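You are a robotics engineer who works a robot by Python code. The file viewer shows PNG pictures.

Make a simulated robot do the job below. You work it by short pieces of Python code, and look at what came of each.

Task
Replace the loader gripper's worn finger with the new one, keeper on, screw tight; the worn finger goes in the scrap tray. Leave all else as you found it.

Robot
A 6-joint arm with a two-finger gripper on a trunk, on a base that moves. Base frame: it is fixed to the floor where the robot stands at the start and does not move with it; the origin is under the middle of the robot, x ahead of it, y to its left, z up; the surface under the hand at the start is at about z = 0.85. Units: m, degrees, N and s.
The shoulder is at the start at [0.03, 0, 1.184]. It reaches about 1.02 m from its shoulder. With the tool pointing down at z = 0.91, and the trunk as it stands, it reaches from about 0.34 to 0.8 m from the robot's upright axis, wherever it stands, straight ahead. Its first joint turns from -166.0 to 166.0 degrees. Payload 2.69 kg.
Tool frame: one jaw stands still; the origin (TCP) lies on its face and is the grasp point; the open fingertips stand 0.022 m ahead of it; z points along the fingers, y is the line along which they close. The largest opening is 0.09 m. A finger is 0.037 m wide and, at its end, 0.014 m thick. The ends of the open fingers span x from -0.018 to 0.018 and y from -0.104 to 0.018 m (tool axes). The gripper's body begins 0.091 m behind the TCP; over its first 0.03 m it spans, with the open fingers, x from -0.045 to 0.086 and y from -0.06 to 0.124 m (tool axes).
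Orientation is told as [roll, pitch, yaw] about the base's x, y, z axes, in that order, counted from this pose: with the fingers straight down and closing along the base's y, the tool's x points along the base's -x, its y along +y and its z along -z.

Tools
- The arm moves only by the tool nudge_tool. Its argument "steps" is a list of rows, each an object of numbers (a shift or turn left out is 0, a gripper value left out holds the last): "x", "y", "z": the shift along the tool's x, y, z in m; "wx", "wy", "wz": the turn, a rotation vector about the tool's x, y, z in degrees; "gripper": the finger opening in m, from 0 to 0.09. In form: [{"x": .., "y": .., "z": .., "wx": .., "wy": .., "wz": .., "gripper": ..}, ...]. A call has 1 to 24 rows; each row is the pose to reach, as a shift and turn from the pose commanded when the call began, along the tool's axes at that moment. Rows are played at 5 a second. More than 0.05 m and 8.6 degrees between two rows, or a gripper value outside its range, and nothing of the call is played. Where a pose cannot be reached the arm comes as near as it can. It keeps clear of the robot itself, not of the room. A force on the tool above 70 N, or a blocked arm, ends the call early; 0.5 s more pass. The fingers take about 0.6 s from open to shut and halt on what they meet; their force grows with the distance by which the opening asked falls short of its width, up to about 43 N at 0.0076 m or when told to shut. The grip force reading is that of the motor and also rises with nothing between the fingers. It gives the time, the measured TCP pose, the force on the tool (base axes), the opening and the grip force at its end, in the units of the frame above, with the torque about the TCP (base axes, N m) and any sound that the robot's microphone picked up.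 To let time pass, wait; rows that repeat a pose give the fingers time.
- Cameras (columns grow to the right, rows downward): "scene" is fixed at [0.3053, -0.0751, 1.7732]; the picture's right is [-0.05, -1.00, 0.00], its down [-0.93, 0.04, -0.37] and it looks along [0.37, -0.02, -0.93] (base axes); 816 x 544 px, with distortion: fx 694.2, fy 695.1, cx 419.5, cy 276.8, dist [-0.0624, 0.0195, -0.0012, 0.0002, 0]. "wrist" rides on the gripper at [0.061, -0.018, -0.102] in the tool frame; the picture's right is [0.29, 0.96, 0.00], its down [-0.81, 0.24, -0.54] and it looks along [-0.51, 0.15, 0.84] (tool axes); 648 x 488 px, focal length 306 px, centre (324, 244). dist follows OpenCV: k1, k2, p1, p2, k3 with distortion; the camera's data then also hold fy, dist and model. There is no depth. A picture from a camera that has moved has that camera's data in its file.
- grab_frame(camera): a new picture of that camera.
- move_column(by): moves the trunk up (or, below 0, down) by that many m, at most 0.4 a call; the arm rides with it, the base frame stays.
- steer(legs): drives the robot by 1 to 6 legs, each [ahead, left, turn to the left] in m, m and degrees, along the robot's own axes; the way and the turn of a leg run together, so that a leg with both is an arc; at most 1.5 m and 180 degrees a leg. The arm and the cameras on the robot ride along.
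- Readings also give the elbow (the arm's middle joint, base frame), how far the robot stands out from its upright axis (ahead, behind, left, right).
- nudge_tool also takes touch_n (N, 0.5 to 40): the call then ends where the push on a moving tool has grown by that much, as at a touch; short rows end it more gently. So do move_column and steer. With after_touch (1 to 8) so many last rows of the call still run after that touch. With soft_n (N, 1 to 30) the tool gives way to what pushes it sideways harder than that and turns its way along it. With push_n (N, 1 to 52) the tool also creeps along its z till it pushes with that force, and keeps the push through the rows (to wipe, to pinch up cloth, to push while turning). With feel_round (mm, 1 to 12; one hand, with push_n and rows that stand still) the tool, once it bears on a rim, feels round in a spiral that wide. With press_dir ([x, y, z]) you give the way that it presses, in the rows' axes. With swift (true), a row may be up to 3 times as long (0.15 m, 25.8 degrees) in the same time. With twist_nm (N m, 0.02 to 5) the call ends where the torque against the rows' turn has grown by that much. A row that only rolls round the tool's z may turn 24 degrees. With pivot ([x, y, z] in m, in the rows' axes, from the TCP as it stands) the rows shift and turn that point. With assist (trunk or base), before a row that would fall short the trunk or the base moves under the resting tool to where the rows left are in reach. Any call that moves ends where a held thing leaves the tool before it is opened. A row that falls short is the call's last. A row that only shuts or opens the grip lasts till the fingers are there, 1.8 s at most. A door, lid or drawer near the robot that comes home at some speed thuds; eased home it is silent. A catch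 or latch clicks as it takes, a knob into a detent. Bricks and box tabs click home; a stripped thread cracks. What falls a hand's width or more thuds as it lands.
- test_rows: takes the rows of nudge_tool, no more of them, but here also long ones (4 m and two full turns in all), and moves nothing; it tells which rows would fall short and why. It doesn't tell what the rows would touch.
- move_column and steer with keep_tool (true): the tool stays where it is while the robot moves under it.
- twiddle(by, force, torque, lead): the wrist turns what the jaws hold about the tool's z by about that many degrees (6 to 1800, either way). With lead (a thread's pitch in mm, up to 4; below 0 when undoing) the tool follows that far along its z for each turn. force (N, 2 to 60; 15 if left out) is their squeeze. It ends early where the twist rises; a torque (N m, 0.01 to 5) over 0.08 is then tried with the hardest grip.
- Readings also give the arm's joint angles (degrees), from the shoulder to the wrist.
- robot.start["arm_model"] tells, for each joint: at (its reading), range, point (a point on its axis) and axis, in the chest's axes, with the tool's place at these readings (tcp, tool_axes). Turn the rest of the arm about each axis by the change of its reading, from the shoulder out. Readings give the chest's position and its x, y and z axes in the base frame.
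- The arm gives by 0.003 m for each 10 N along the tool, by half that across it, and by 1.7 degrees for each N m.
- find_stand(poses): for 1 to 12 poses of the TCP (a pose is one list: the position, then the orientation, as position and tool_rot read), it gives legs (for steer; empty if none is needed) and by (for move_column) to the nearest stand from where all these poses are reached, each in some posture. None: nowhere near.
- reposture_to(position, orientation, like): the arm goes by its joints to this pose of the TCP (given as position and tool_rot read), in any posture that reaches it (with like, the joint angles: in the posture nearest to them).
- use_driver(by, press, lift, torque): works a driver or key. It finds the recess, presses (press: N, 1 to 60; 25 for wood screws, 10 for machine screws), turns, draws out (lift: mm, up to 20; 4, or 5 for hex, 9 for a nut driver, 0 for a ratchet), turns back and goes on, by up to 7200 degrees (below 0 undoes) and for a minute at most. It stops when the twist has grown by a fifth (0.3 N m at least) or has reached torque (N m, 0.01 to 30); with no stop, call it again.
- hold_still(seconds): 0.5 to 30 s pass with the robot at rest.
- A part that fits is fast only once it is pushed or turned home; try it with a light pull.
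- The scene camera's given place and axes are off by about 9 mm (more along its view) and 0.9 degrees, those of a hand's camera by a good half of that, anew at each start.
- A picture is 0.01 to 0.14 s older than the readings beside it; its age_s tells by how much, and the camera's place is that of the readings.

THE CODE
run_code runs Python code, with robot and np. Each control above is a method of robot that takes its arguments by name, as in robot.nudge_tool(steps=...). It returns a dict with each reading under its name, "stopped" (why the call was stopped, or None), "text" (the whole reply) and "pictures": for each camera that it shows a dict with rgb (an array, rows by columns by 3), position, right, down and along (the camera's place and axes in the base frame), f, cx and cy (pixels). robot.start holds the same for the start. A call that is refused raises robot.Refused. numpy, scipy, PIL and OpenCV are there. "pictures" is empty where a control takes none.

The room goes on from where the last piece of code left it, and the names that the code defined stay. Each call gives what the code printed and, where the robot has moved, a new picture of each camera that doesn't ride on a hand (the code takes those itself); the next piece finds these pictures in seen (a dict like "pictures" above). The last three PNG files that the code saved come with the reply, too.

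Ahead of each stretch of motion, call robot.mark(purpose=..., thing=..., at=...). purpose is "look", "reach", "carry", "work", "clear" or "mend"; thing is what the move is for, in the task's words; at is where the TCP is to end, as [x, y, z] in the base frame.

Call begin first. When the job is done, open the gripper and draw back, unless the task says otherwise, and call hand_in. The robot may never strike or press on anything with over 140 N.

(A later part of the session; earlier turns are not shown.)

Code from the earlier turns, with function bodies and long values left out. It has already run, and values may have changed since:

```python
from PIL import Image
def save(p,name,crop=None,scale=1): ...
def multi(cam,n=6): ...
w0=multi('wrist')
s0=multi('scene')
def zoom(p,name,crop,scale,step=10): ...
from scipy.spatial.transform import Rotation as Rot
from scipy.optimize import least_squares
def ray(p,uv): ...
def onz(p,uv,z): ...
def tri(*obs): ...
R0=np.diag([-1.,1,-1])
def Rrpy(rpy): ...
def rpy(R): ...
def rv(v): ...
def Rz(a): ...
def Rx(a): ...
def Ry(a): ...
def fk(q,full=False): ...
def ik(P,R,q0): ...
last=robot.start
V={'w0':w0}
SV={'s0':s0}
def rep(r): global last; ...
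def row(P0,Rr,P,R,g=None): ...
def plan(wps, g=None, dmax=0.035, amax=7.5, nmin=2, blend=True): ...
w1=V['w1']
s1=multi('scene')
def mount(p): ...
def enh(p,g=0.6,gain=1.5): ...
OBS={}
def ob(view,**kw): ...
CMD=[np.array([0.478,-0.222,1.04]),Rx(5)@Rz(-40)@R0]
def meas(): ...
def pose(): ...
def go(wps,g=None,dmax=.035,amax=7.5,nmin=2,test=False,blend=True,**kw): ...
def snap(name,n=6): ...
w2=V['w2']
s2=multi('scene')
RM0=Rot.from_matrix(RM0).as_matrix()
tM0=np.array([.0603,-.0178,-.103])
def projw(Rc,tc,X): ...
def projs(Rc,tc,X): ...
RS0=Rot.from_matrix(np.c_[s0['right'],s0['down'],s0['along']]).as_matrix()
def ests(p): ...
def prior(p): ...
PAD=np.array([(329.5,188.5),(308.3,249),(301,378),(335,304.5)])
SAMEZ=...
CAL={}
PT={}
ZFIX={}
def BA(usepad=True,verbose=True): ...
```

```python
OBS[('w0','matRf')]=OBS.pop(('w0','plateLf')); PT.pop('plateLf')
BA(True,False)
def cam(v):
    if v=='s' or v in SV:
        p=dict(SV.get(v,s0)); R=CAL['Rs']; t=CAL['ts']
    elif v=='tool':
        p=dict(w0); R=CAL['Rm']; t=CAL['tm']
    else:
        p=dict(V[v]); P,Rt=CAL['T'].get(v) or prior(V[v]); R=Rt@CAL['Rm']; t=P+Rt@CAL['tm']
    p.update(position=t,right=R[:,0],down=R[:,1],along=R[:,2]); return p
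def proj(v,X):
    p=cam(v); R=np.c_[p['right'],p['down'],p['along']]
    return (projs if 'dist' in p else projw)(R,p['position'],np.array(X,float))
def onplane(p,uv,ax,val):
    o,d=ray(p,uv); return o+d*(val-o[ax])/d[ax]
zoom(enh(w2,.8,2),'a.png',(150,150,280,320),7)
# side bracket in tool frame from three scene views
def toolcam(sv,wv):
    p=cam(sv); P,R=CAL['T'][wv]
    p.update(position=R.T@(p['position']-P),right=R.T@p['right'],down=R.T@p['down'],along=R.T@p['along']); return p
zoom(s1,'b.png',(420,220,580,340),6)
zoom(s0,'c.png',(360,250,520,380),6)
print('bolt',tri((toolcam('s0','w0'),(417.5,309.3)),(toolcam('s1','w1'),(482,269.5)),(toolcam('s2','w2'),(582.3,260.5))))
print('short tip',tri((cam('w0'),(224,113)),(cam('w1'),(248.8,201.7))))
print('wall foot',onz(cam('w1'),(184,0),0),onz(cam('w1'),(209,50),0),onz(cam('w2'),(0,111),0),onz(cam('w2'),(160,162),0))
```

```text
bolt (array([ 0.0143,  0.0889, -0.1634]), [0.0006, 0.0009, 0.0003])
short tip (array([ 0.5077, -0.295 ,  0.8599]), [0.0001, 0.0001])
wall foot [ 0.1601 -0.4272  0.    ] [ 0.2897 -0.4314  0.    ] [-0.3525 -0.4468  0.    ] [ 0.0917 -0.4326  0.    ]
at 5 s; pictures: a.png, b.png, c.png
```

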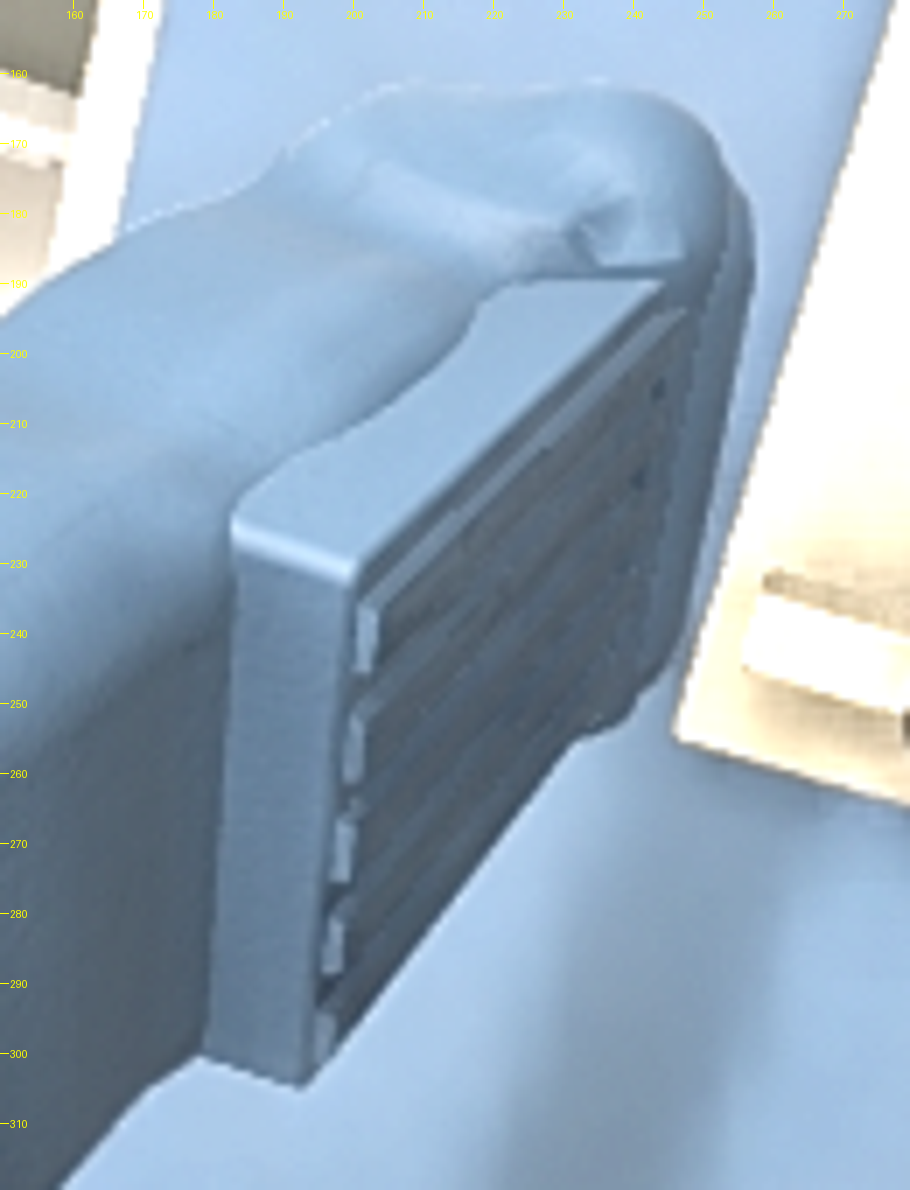

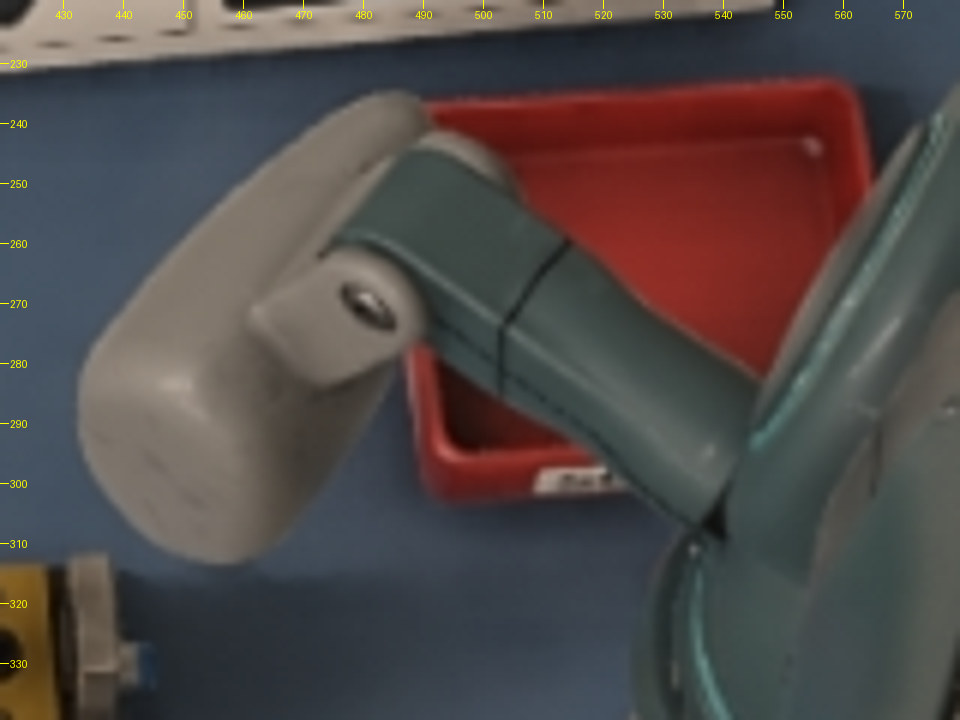

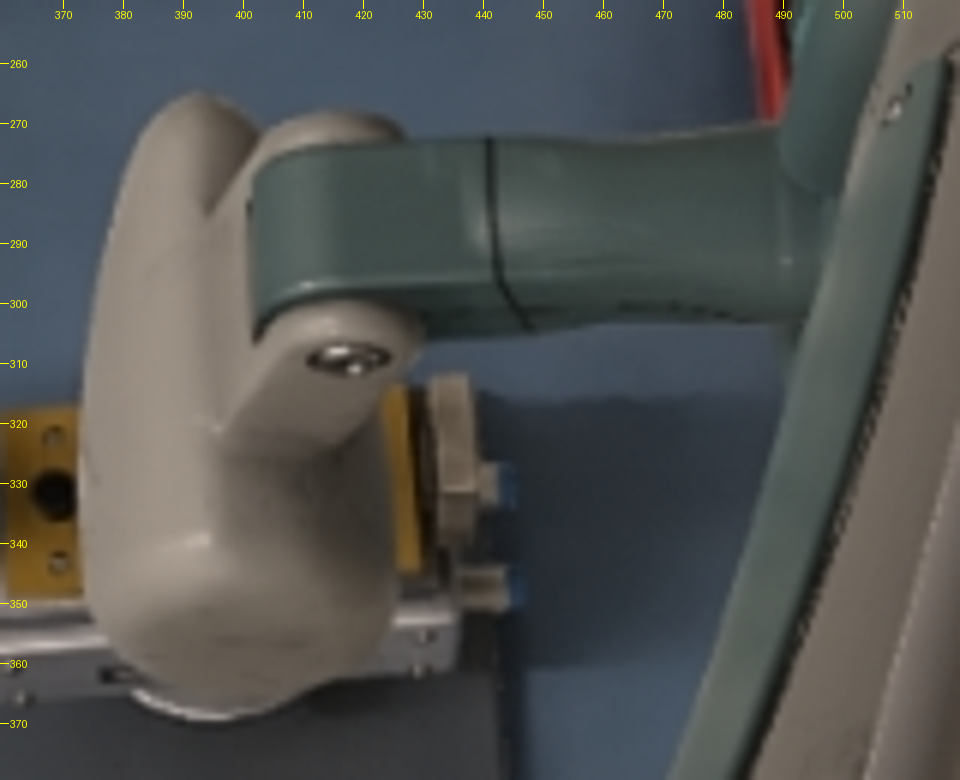

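```python
tc=cam('tool')
def sym(a,b):
    s=least_squares(lambda x:(proj('tool',[[x[0],x[1],x[2]],[-x[0],x[1],x[2]]])-np.array([a,b])).ravel(),[.015,-.03,-.02]); return s.x,s.fun.round(1)
print('w2 root',sym((200,231),(193,304.7))); print('w1 root',sym((121,208.5),(125.3,288))); print('w0 root',sym((17,197),(38,286)))
w=.0135
for n,uv in [('w2 padtip',(245,189.5)),('w1 padtip',(151.5,163)),('w0 padtip',(30,146))]: print(n,onplane(tc,uv,0,w))
for n,uv in [('w2 rib root',(203,236.5)),('w2 rib tip',(247.5,194.5))]: print(n,onplane(tc,uv,0,w-.0015))
print('w2 end',sym((257,182),(245,243)),'w1 end',sym((164,158),(163,218)))
print('wrist housing',onz(cam('s2'),(714,326),1.18),onz(cam('s2'),(714,326),1.21),fk(last['joint angles'],True)[2][5])
for z in (.864,.866):
    print([onz(cam('w2'),uv,z) for uv in [(334.7,118.3),(305.7,195),(284.5,247),(295,266)]])
```

```text
w2 root (array([ 0.0135, -0.0353, -0.0273]), array([ 0.2,  0. , -0.2, -0. ]))
w1 root (array([ 0.0136, -0.0551, -0.0262]), array([-0.2,  0. ,  0.2, -0. ]))
w0 root (array([ 0.0135, -0.0744, -0.0317]), array([-0.8,  0.2,  0.9, -0.2]))
w2 padtip [ 0.0135 -0.0303  0.0035]
w1 padtip [ 0.0135 -0.0615  0.0043]
w0 padtip [ 0.0135 -0.0902 -0.0061]
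w2 rib root [ 0.012  -0.0345 -0.0273]
w2 rib tip [ 0.012  -0.0292  0.0033]
w2 end (array([ 0.0139, -0.0277,  0.0115]), array([-0., -0.,  0.,  0.])) w1 end (array([ 0.0126, -0.0611,  0.013 ]), array([ 0.2,  0. , -0.2, -0. ]))
wrist housing [ 0.4711 -0.3673  1.18  ] [ 0.4628 -0.3531  1.21  ] [ 0.4774 -0.3153  1.1778]
[array([ 0.4791, -0.2028,  0.864 ]), array([ 0.4785, -0.2503,  0.864 ]), array([ 0.477 , -0.2868,  0.864 ]), array([ 0.4879, -0.2973,  0.864 ])]
[array([ 0.4789, -0.203 ,  0.866 ]), array([ 0.4783, -0.25  ,  0.866 ]), array([ 0.4769, -0.2862,  0.866 ]), array([ 0.4876, -0.2965,  0.866 ])]
at 5 s; pictures: none, as the robot has not moved
```

```python
from PIL import ImageDraw
def zoom2(p,name,crop,scale,pts=(),lines=(),step=10):
    zoom(p,name,crop,scale,step); im=Image.open(name); d=ImageDraw.Draw(im)
    T=lambda q:((q[0]+.5-crop[0])*scale,(q[1]+.5-crop[1])*scale)
    for q in pts:
        X,Y=T(q); d.ellipse([X-3,Y-3,X+3,Y+3],outline=(255,0,0))
    for L in lines: d.line([T(q) for q in L],fill=(0,255,0))
    im.save(name)
A=np.array([[[-.0353,-.0273],[-.0303,.0035]],[[-.0551,-.0262],[-.0615,.0043]],[[-.0744,-.0317],[-.0902,-.0061]]])
def r2(a): return np.array([[np.cos(a),-np.sin(a)],[np.sin(a),np.cos(a)]])
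s=least_squares(lambda x:np.r_[((A[0]-x[:2])@r2(x[2]).T+x[:2]-A[1]).ravel(),.3*((A[0]-x[:2])@r2(x[3]).T+x[:2]-A[2]).ravel()]*1e3,[-.04,-.08,.3,.6])
H=s.x[:2]; print(H,np.degrees(s.x[2:]),s.fun.round(2))
for a in (0,-8,-14,-16,-19): print(a,((np.array([[-.0345,-.0273],[-.0292,.0033],[-.0277,.0115],[-.035,.02]])-H)@r2(np.radians(a)).T+H).round(4).tolist())
def T2W(v,X): P,R=CAL['T'][v]; return P+np.atleast_2d(X)@R.T
fx=[[.015,0,-.044],[.015,0,.022],[.015,.008,.022]]
mv=[[.0135,-.0353,-.0273],[.0135,-.0303,.0035],[.0135,-.0277,.0115],[.0135,-.035,.02]]
zoom2(enh(s1,.8,1.5),'a.png',(495,340,555,400),14,lines=[proj('s',T2W('w1',fx))])
zoom2(enh(s2,.8,1.5),'b.png',(515,345,600,430),12,lines=[proj('s',T2W('w2',fx)),proj('s',T2W('w2',mv))])
print('fixed outline',[onplane(tc,uv,0,.016).round(4).tolist() for uv in [(334,187),(350,192),(356,217),(366,253)]],[onplane(tc,uv,0,.0185).round(4).tolist() for uv in [(342,259),(407,278),(421,315)]])
```

```text
[-0.0482 -0.0806] [20.9049 41.5511] [-0.05 -0.01  0.03  0.04  0.16 -0.14 -0.11  0.09]
0 [[-0.0345, -0.0273], [-0.0292, 0.0033], [-0.0277, 0.0115], [-0.035, 0.02]]
-8 [[-0.0272, -0.0297], [-0.0177, -0.0002], [-0.0151, 0.0078], [-0.0211, 0.0172]]
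-14 [[-0.022, -0.0322], [-0.0095, -0.0038], [-0.006, 0.0038], [-0.0111, 0.0138]]
-16 [[-0.0203, -0.0331], [-0.0068, -0.0052], [-0.0031, 0.0023], [-0.0078, 0.0125]]
-19 [[-0.0179, -0.0347], [-0.0029, -0.0074], [0.0012, -0.0002], [-0.003, 0.0102]]
fixed outline [[0.016, 0.0017, 0.0228], [0.016, 0.0086, 0.0223], [0.016, 0.0092, 0.0004], [0.016, 0.0102, -0.0216]] [[0.0185, 0.0013, -0.0316], [0.0185, 0.0193, -0.0329], [0.0185, 0.0194, -0.0461]]
at 5 s; pictures: a.png, b.png
```

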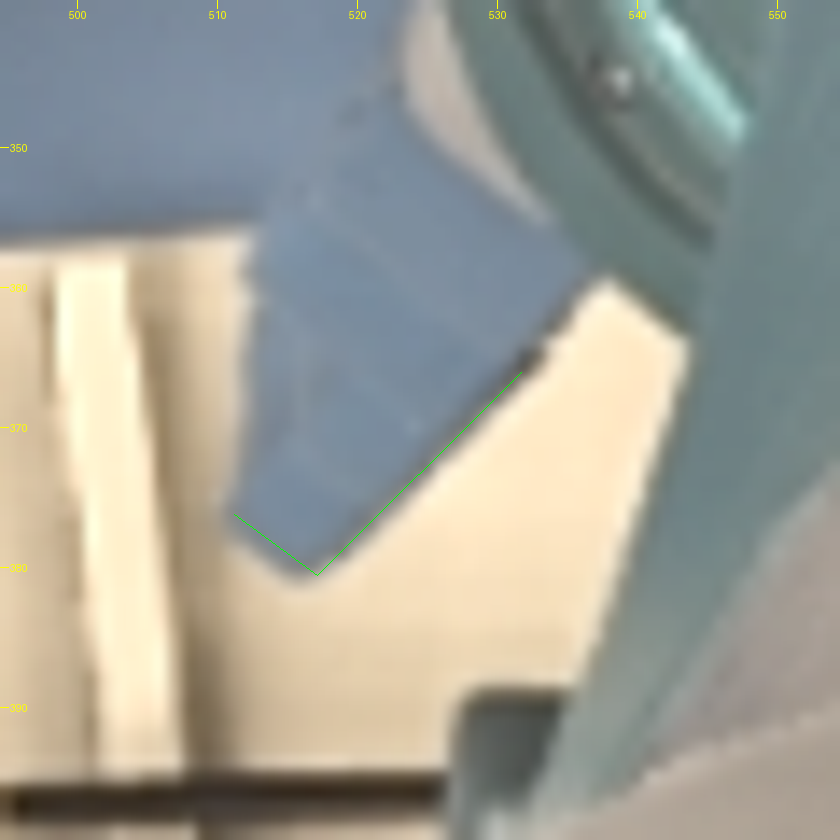

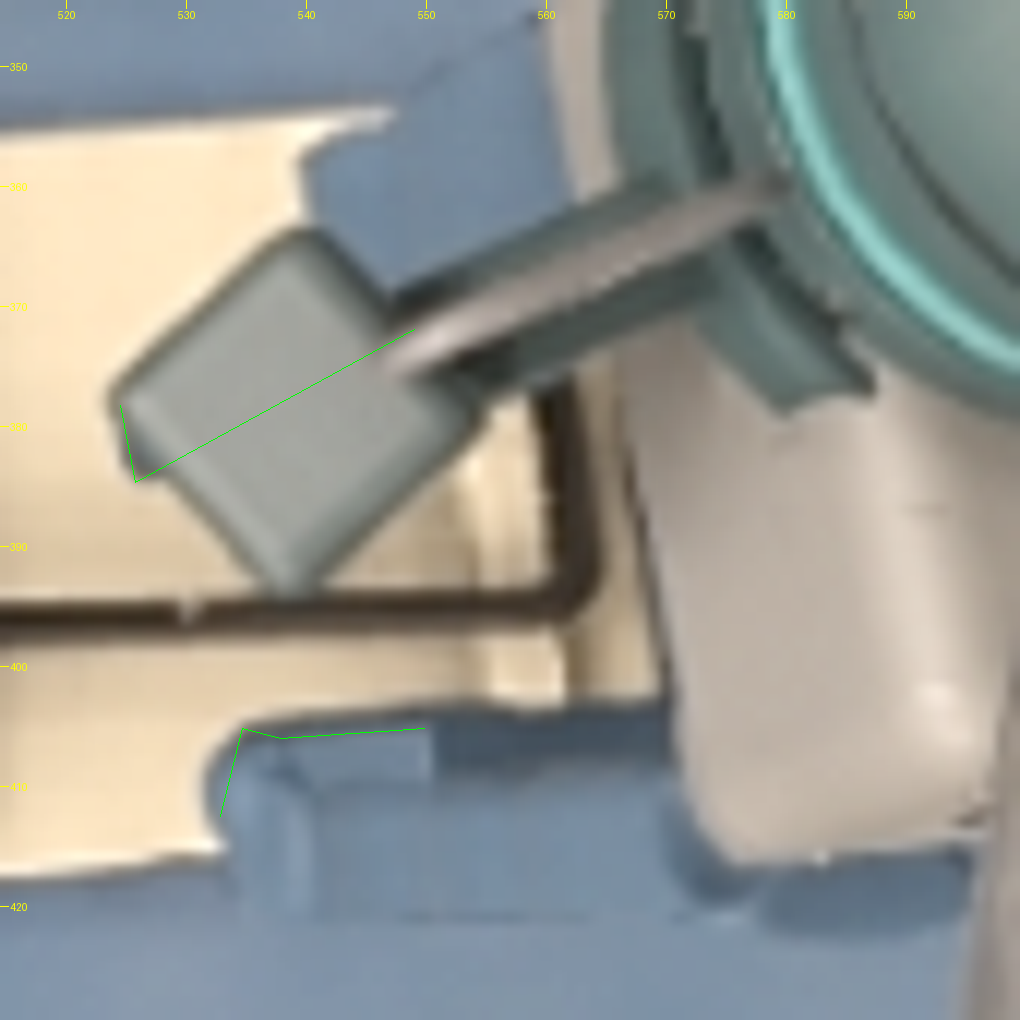

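```python
def keygrasp(K,yaw,phi,psi,zcard,gap=0.0008):
    R=Rz(yaw)@Ry(-phi)@Rx(psi)@Rz(-90)@R0; u=Rz(yaw)@np.array([0,1.,0])
    # K: point on key axis under tool x=0 ; find tool z of it so that the fixed corner is on the card
    f=lambda zk:(K-R@np.array([0,-.0027-gap,zk])+R@np.array([-.016,0,.022]))[2]-zcard
    zk=-f(0)/((f(.01)-f(0))/.01)
    return K-R@np.array([0,-.0027-gap,zk]),R,zk
Pg,Rg,zk=keygrasp(np.array([.4779,-.2635,.8645]),-1.4,19,9,.8516); print(Pg,zk)
robot.mark(purpose='reach',thing='hex key',at=Pg.tolist())
go([(Pg-Rg[:,2]*.028,Rg)],g=0.013,dmax=.025,amax=6)
w3=snap('w3'); save(w3,'a.png',scale=2); zoom(enh(w3,.7,1.1),'b.png',(200,10,500,300),4.5)
```

```text
[ 0.4781 -0.265   0.8745] 0.00950060977156079
{'time_s': 6.5, 'stopped': None, 'position': [0.4683, -0.2683, 0.9025], 'tool_rot': [19.4, 8.5, -88.5], 'wrist_force': [-0.9, 0.5, 0.6], 'torque': [0.01, -0.02, -0.01], 'grip_width': 0.0128, 'grip_force': 0.1, 'joint angles': [40.2, 41.3, 0.0, 117.8, 60.5, 21.9, -7.3]}
   ["joints allow a turn about the tool's z of: [180.0, -160.0]"]
   meas-cmd mm [-0.7  0.9  1.8] deg [-0.   -0.18 -0.08]
at 6 s; pictures: scene, a.png, b.png
```

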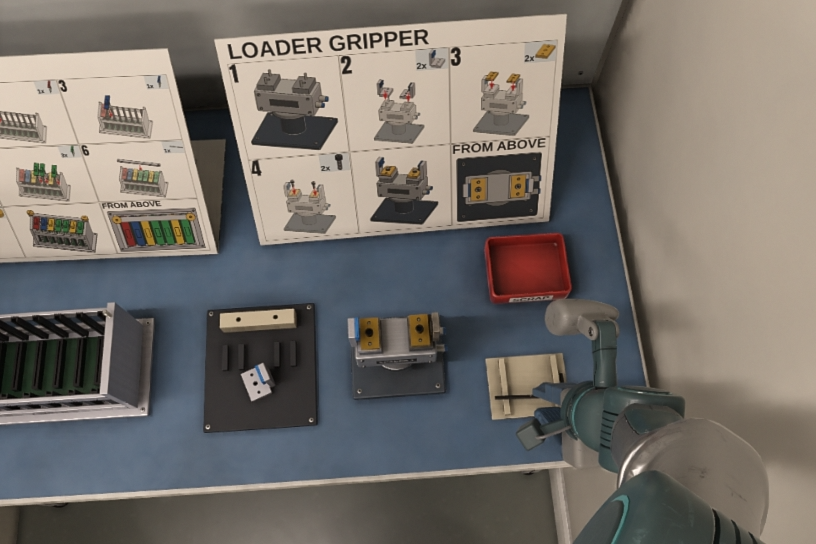

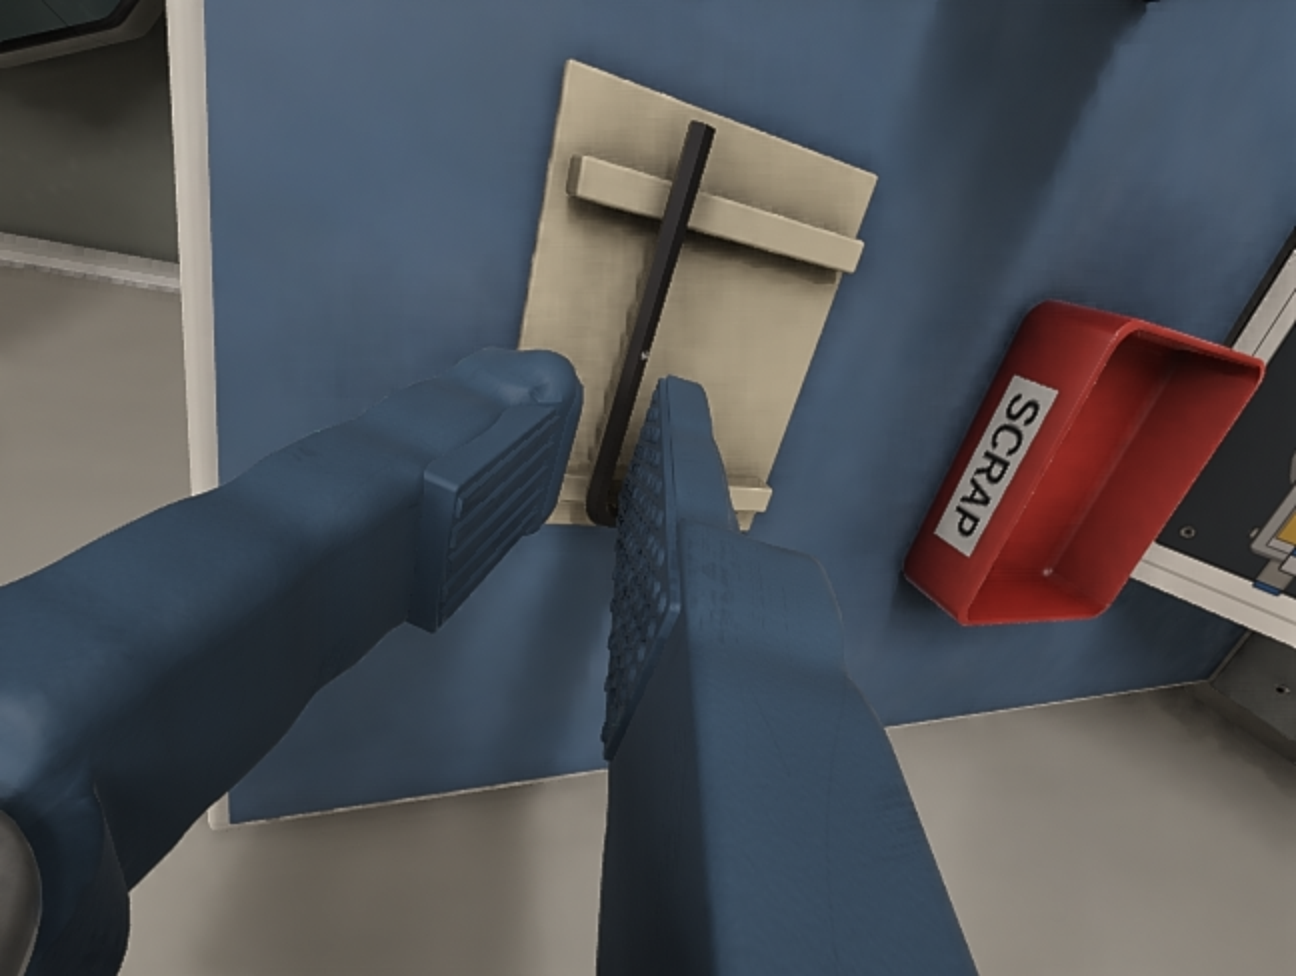

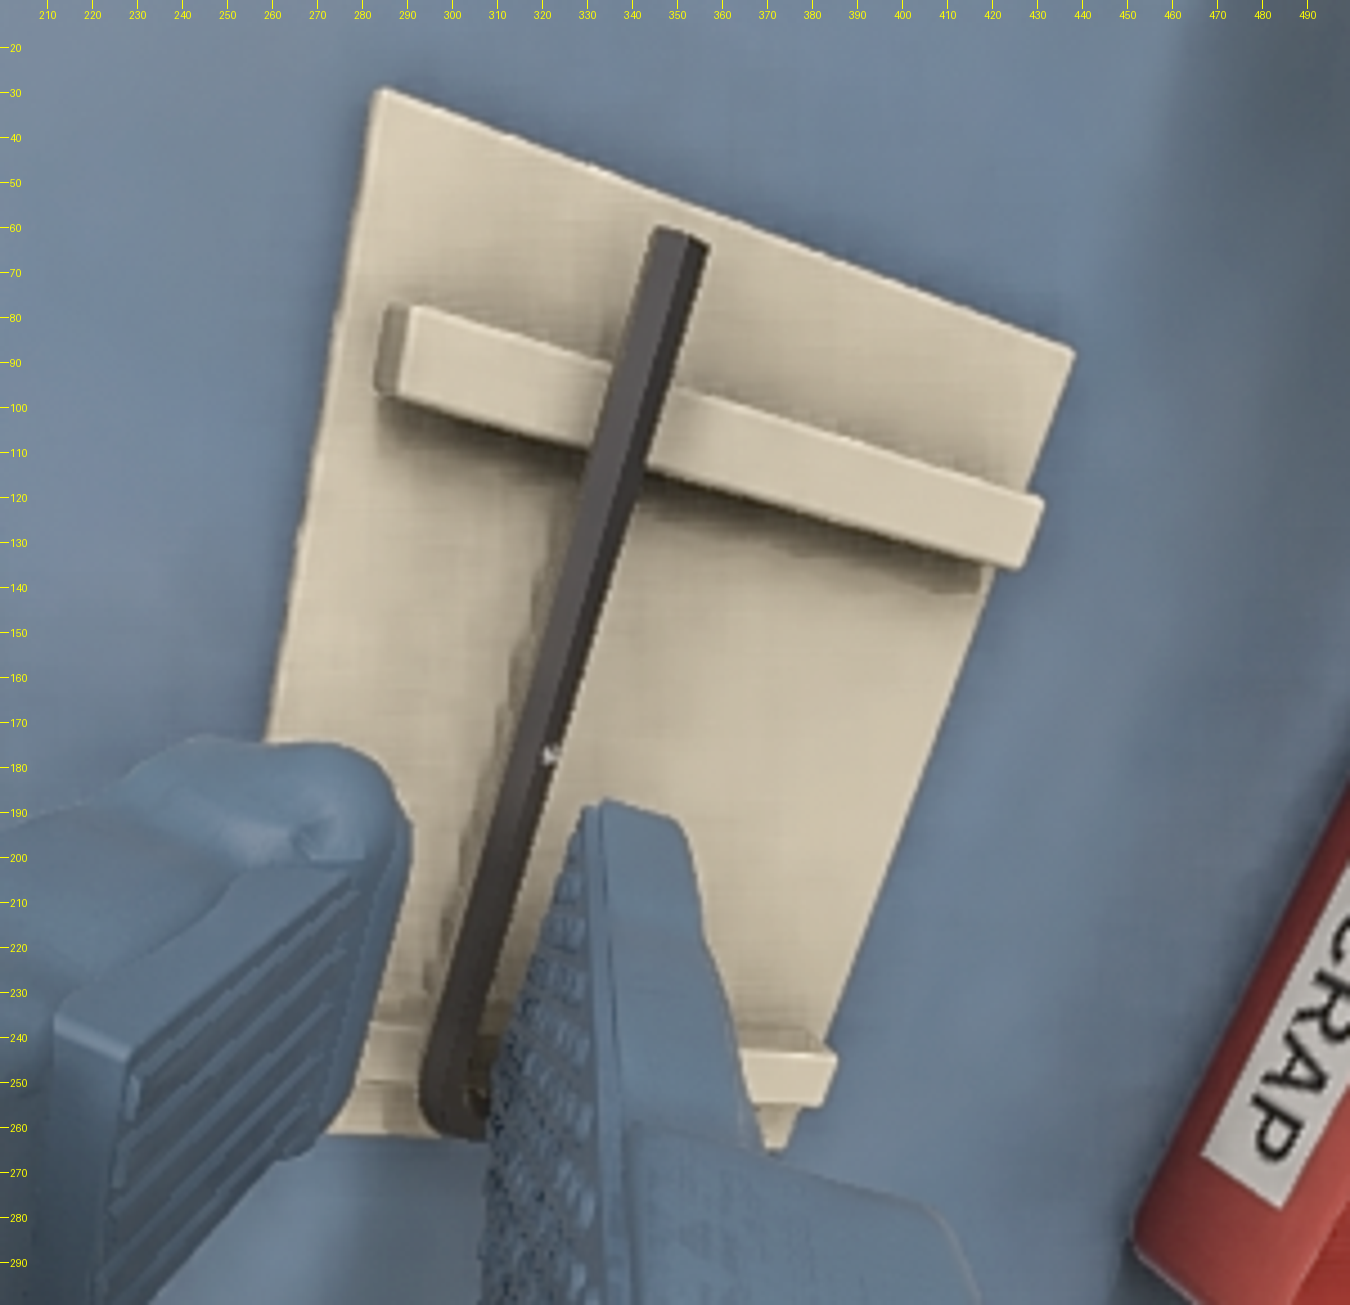

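```python
ob('w3',c2=(283.5,28.3),c3=(438.5,87.2),c4=(373,265),ktip=(351,62),k5=(322,177.2),r1a=(291,77),r1b=(287.7,96.8),r1c=(431.8,120),r1d=(426,136.3),r2c=(386,243.4),r2d=(382,255.2))
ob('w0',r2c=(230.6,137.8),r2d=(224.4,136.3)); ob('w1',r2c=(271.6,219.5),r2d=(265.6,222.5))
SAMEZ[-1]=SAMEZ[-1]+('r2c','r2d')
BA()
for k in ('c1','c2','r1a','r1c','r2a','r2c','k5','ktip','scrR','hR'): print(k,PT[k],(CAL['sd'][k]*1e3).round(1))
for v,uv in (('w2',(284.5,247)),('w3',(301.2,238)),('w2',(305.7,195)),('w3',(316.3,185))):
    print(v,onz(cam(v),uv,.863),onz(cam(v),uv,.866))
print(sym((291,195),(277.5,252)))
s3=multi('scene'); SV['s3']=s3
mv3=[[.0135,*(((np.array(p[1:])-H)@r2(np.radians(-8.7)).T+H))] for p in mv]
zoom2(enh(s3,.8,1.5),'b.png',(515,365,585,435),14,lines=[proj('s',T2W('w3',fx)),proj('s',T2W('w3',mv3))])
```

```text
w0 rms 0.23 [('kLd', array([-1.2, -0.3]))]
w1 rms 0.20 []
w2 rms 0.17 []
w3 rms 0.19 []
s rms 0.18 []
pad 0.01470765224939063 -0.043734145604423943 [-0.3  0.7  1.5 -1.6 -0.1  1.3 -1.  -1.3]
mount [-0.22  0.26 -0.06 -0.19  1.57  8.62] [0.16 0.19 0.27 1.07 0.49 1.97] scene [ -0.83   0.57   0.38   2.98 -13.55  -5.15] cost 35.63656477018346
w0 [array([ 0.7,  0.9, -0.1]), array([-0.9,  0.5,  0.2]), array([ 0.7,  0.9, -0.1])] [-0.02 -0.   -0.1 ]
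w1 [array([-0. , -0.1,  0.1]), array([-0.1,  0.7,  0.2]), array([-0.1,  0.2,  1.3])] [-0.05 -0.04 -0.05]
w2 [array([ 0.2, -0.3,  1.2]), array([-0.4, -0.3, -1.1]), array([-0.3,  0.7,  1.2])] [ 0.12  0.   -0.2 ]
w3 [array([ 0.5, -0.1,  0.1]), array([-0. , -1.2, -0.5]), array([-0.2,  0.8,  1.9])] [-0.01 -0.18 -0.06]
c1 [ 0.4551 -0.3044  0.8511] [0.9 0.9 2.4]
c2 [ 0.4533 -0.1987  0.8511] [0.9 0.7 2.4]
r1a [ 0.4578 -0.2147  0.8606] [0.9 0.7 2.4]
r1c [ 0.532  -0.2133  0.8606] [1.  0.7 2.4]
r2a [ 0.4591 -0.2847  0.8606] [0.9 0.8 2.4]
r2c [ 0.5332 -0.2832  0.8606] [1.1 0.9 2.4]
k5 [ 0.479  -0.2502  0.867 ] [0.9 0.7 2.5]
ktip [ 0.4793 -0.203   0.8647] [0.9 0.7 2.4]
scrR [ 0.5457 -0.1068  0.9765] [1.3 0.9 2.4]
hR [0.6025 0.0831 0.8771] [2.3 1.9 3.2]
w2 [ 0.4773 -0.2866  0.863 ] [ 0.477  -0.2856  0.866 ]
w3 [ 0.4785 -0.2832  0.863 ] [ 0.4772 -0.2818  0.866 ]
w2 [ 0.4787 -0.2501  0.863 ] [ 0.4784 -0.2497  0.866 ]
w3 [ 0.4791 -0.2551  0.863 ] [ 0.4778 -0.2543  0.866 ]
(array([ 0.0131, -0.0141,  0.0101]), array([ 0.7,  0.2, -0.8, -0.2]))
at 6 s; pictures: b.png
```

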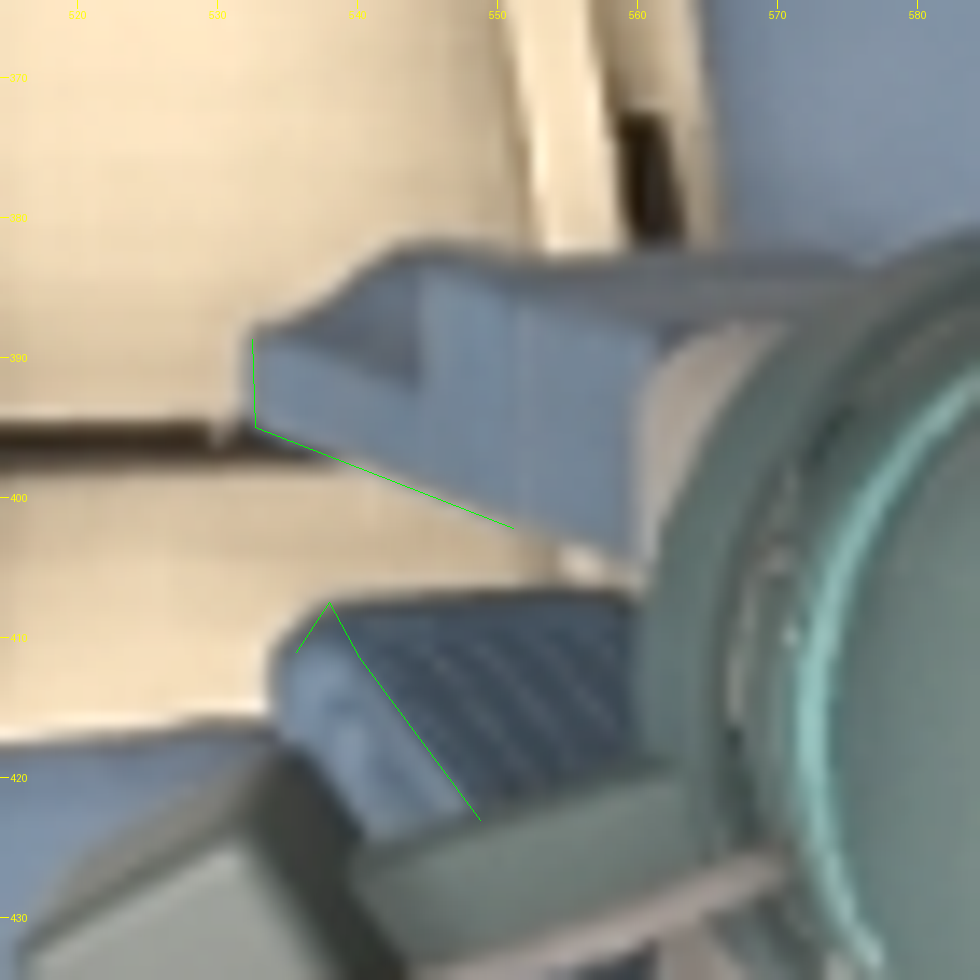

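```python
CMD[0]=CMD[0]+np.array([-.0002,.0008,.0017])
Pg,Rg,zk=keygrasp(np.array([.4784,-.2632,.864]),-1.4,19,9,.8511,gap=.0005); print(Pg,zk)
def line(P,R=None,n=None,step=.004,g=None,**kw):
    P0,Rr=pose(); R=Rr if R is None else R; P=np.array(P,float)
    n=n or int(np.clip(np.ceil(np.linalg.norm(P-P0)/step),1,24)); w=Rot.from_matrix(Rr.T@R).as_rotvec()
    return rows([(P0+(P-P0)*t,Rr@Rot.from_rotvec(w*t).as_matrix(),g) for t in np.arange(1,n+1)/n],**kw)
def rows(pl,**kw):
    P0,Rr=pose(); r=robot.nudge_tool(steps=[row(P0,Rr,*x) for x in pl],**kw); rep(r)
    if r['stopped'] or 'push_n' in kw or 'soft_n' in kw: resync(r)
    else: CMD[:]=[np.array(pl[-1][0],float),pl[-1][1]]
    m=best(r); print('   meas-target mm',((m[0]-pl[-1][0])*1000).round(1),'deg',np.degrees(Rot.from_matrix(m[1]@pl[-1][1].T).as_rotvec()).round(2))
    return r
def best(r=None):
    p=dict(robot.grab_frame(camera='wrist')['pictures']['wrist']); p['P'],p['R']=meas(); p['C']=pose(); return prior(p)
def resync(r=None): CMD[:]=best(r)
zt=Rg[:,2]
rows([(Pg+zt*d,Rg) for d in (-.022,-.017,-.012,-.008,-.005,-.003,-.002,-.001,0,.0007,.0014,.0021,.0028)],touch_n=2.5)
w4=snap('w4'); zoom(enh(w4,.7,1.1),'b.png',(200,0,500,300),4)
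```

```text
[ 0.4783 -0.2647  0.874 ] 0.00960519568165137
{'time_s': 7.9, 'stopped': "stopped in row 4: the force on the tool changed by as much as was asked; the commanded pose now lies on the row's line, as far along as the tool got", 'position': [0.472, -0.2665, 0.8895], 'tool_rot': [19.4, 8.5, -88.5], 'wrist_force': [0.6, -0.5, 0.3], 'torque': [-0.03, -0.03, -0.04], 'grip_width': 0.0128, 'grip_force': 0.0, 'joint angles': [39.8, 43.1, 0.0, 117.1, 63.0, 21.3, -9.6]}
   ["joints allow a turn about the tool's z of: [180.0, -160.0]", "stopped in row 4: the force on the tool changed by as much as was asked; the commanded pose now lies on the row's line, as far along as the tool got"]
   meas-target mm [-6.6 -2.  18.4] deg [-0.02 -0.21 -0.04]
at 8 s; pictures: scene, b.png
```

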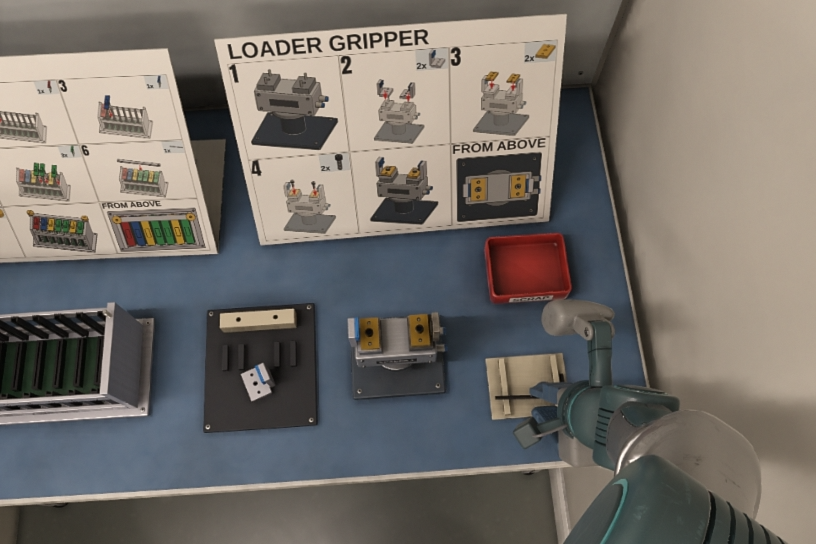

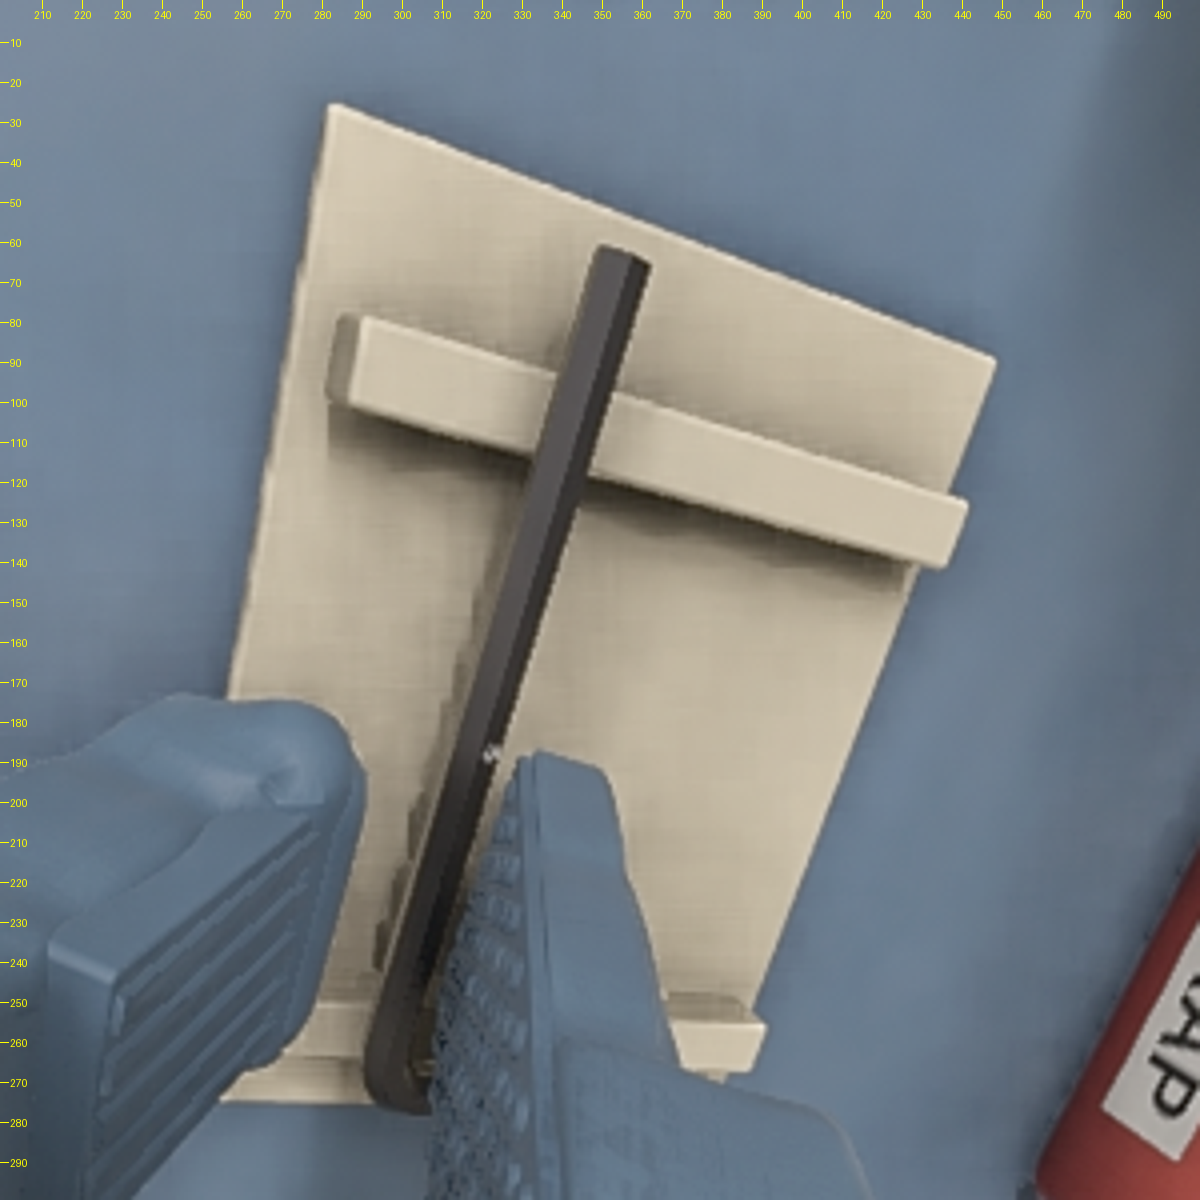

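```python
def pnp(v,sig=.4,**kw):
    p=V[v]; P0,R0_=prior(p); X=np.array([PT[k] for k in kw]); uv=np.array(list(kw.values()))
    def f(x):
        R=rv(x[:3])@R0_; P=P0+x[3:]/1e3
        return np.r_[((projw(R@CAL['Rm'],P+R@CAL['tm'],X)-uv)/sig).ravel(),x[:3]/.12,x[3:]/.8]
    s=least_squares(f,np.zeros(6)); CAL['T'][v]=(P0+s.x[3:]/1e3,rv(s.x[:3])@R0_)
    print('pnp',v,s.x.round(2),'res px',(s.fun[:-6]*sig).round(1),'P',CAL['T'][v][0]); return CAL['T'][v]
P,R=pnp('w4',c2=(282,24.7),c3=(448.7,89.2),r1a=(290.3,78),r1b=(286.3,99.8),r1c=(441.8,125),r1d=(435.7,141.7),r2c=(391.3,255.3),r2d=(387.3,267.3))
print(proj('w4',[PT['k5'],PT['ktip']]),'seen',(322.4,187.8),(355.7,62.7))
print(R.T@(np.array([.4784,-.2632,.864])-P))
print([robot.grab_frame(camera='wrist').get('wrist_force') for _ in range(2)])
```

```text
pnp w4 [ 0.01  0.02  0.03 -0.17 -0.93  0.48] res px [-0.3 -0.1  0.2 -0.2  0.2  0.3  0.3  0.   0.1 -0.2 -0.4  0.  -0.   0.3 -0.2  0. ] P [ 0.4724 -0.2672  0.8903]
[[323.8166 187.0948]
 [356.2617  61.8176]] seen (322.4, 187.8) (355.7, 62.7)
[-0.0001 -0.0031  0.0271]
[None, None]
at 8 s; pictures: none, as the robot has not moved
```

```python
CMD[:]=[P.copy(),Rg.copy()]
yt=Rg[:,1]
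r=rows([(Pg+zt*d+yt*.001,Rg) for d in (-.017,-.013,-.009,-.006,-.004,-.0025,-.0012,0,.001,.002,.003)],touch_n=4)
w5=snap('w5'); zoom(enh(w5,.7,1.1),'b.png',(200,0,500,330),4)
```

```text
{'time_s': 10.4, 'stopped': "stopped in row 10: the force on the tool changed by as much as was asked; the commanded pose now lies on the row's line, as far along as the tool got", 'position': [0.4788, -0.266, 0.8767], 'tool_rot': [19.4, 8.5, -88.5], 'wrist_force': [-0.2, 0.3, 0.8], 'torque': [-0.02, -0.03, 0.02], 'grip_width': 0.0128, 'grip_force': 0.1, 'joint angles': [39.1, 45.2, 0.0, 115.9, 65.5, 20.7, -11.6]}
   ["joints allow a turn about the tool's z of: [180.0, -160.0]", "stopped in row 10: the force on the tool changed by as much as was asked; the commanded pose now lies on the row's line, as far along as the tool got"]
   meas-target mm [-0.6 -0.5  4.5] deg [-0.03 -0.2  -0.06]
at 10 s; pictures: scene, b.png
```

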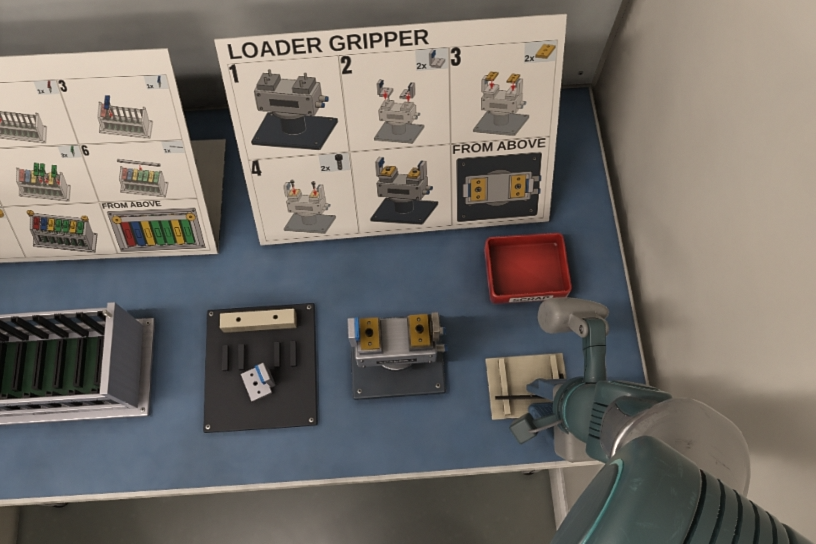

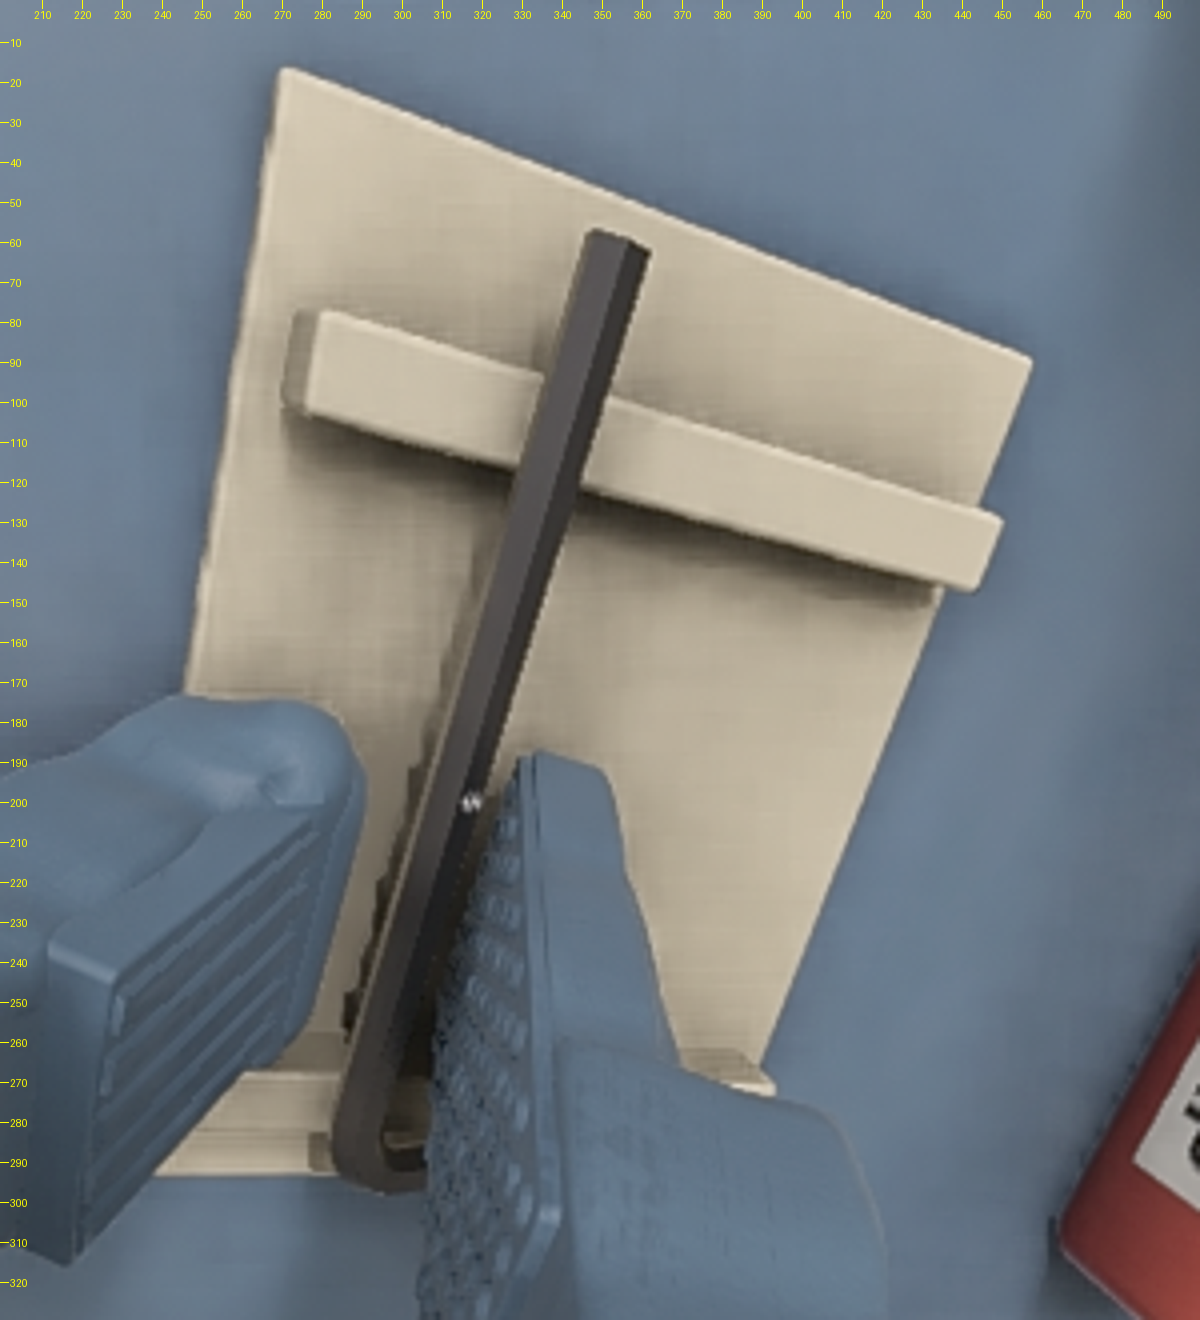

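```python
P,R=pnp('w5',c2=(269.8,15.5),c3=(457.8,89.3),r1a=(280,76.3),r1b=(275.5,102.3),r1c=(450.5,129.2),r1d=(443.5,147.5))
print(proj('w5',[PT['k5'],PT['ktip']]),'seen',(317.3,200),(354.4,59.3))
print('key in tool',R.T@(np.array([.4778,-.2632,.864])-P))
print('fixed corner',T2W('w5',[[-.016,0,.022],[.016,0,.022]]),'rim',T2W('w5',[[-.013,-.0141,.0101]]))
```

```text
pnp w5 [ 0.02 -0.02  0.05  0.11 -1.05  0.11] res px [-0.1 -0.   0.3 -0.1 -0.1  0.7  0.2 -0.6  0.1 -0.2 -0.4  0.2] P [ 0.4797 -0.2658  0.8761]
[[318.9916 199.5756]
 [355.3202  58.2415]] seen (317.3, 200) (354.4, 59.3)
key in tool [ 0.0008 -0.0058  0.0111]
fixed corner [[ 0.4874 -0.2783  0.8532]
 [ 0.4865 -0.2467  0.858 ]] rim [[ 0.4701 -0.2768  0.8601]]
at 10 s; pictures: none, as the robot has not moved
```

```python
CMD[:]=[P.copy(),Rg.copy()]
Q=P-yt*.0023+zt*.0005
r=rows([(Q,Rg,.0095),(Q,Rg,.0095),(Q,Rg,0.),(Q,Rg,0.)])
w6=snap('w6'); zoom(enh(w6,.7,1.1),'b.png',(200,0,500,330),4)
```

```text
{'time_s': 12.0, 'stopped': None, 'position': [0.4775, -0.2658, 0.8751], 'tool_rot': [19.6, 8.4, -88.3], 'wrist_force': [-0.5, 0.3, 4.4], 'torque': [-0.07, -0.11, -0.04], 'grip_width': 0.0052, 'grip_force': 40.7, 'joint angles': [39.3, 45.1, 0.0, 116.3, 66.8, 20.7, -13.2]}
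   ['mean force: [2.0, 0.09, 3.59]', "joints allow a turn about the tool's z of: [180.0, -160.0]"]
   meas-target mm [-0.5  0.6  0.5] deg [-0.09 -0.49  0.14]
at 12 s; pictures: scene, b.png
```

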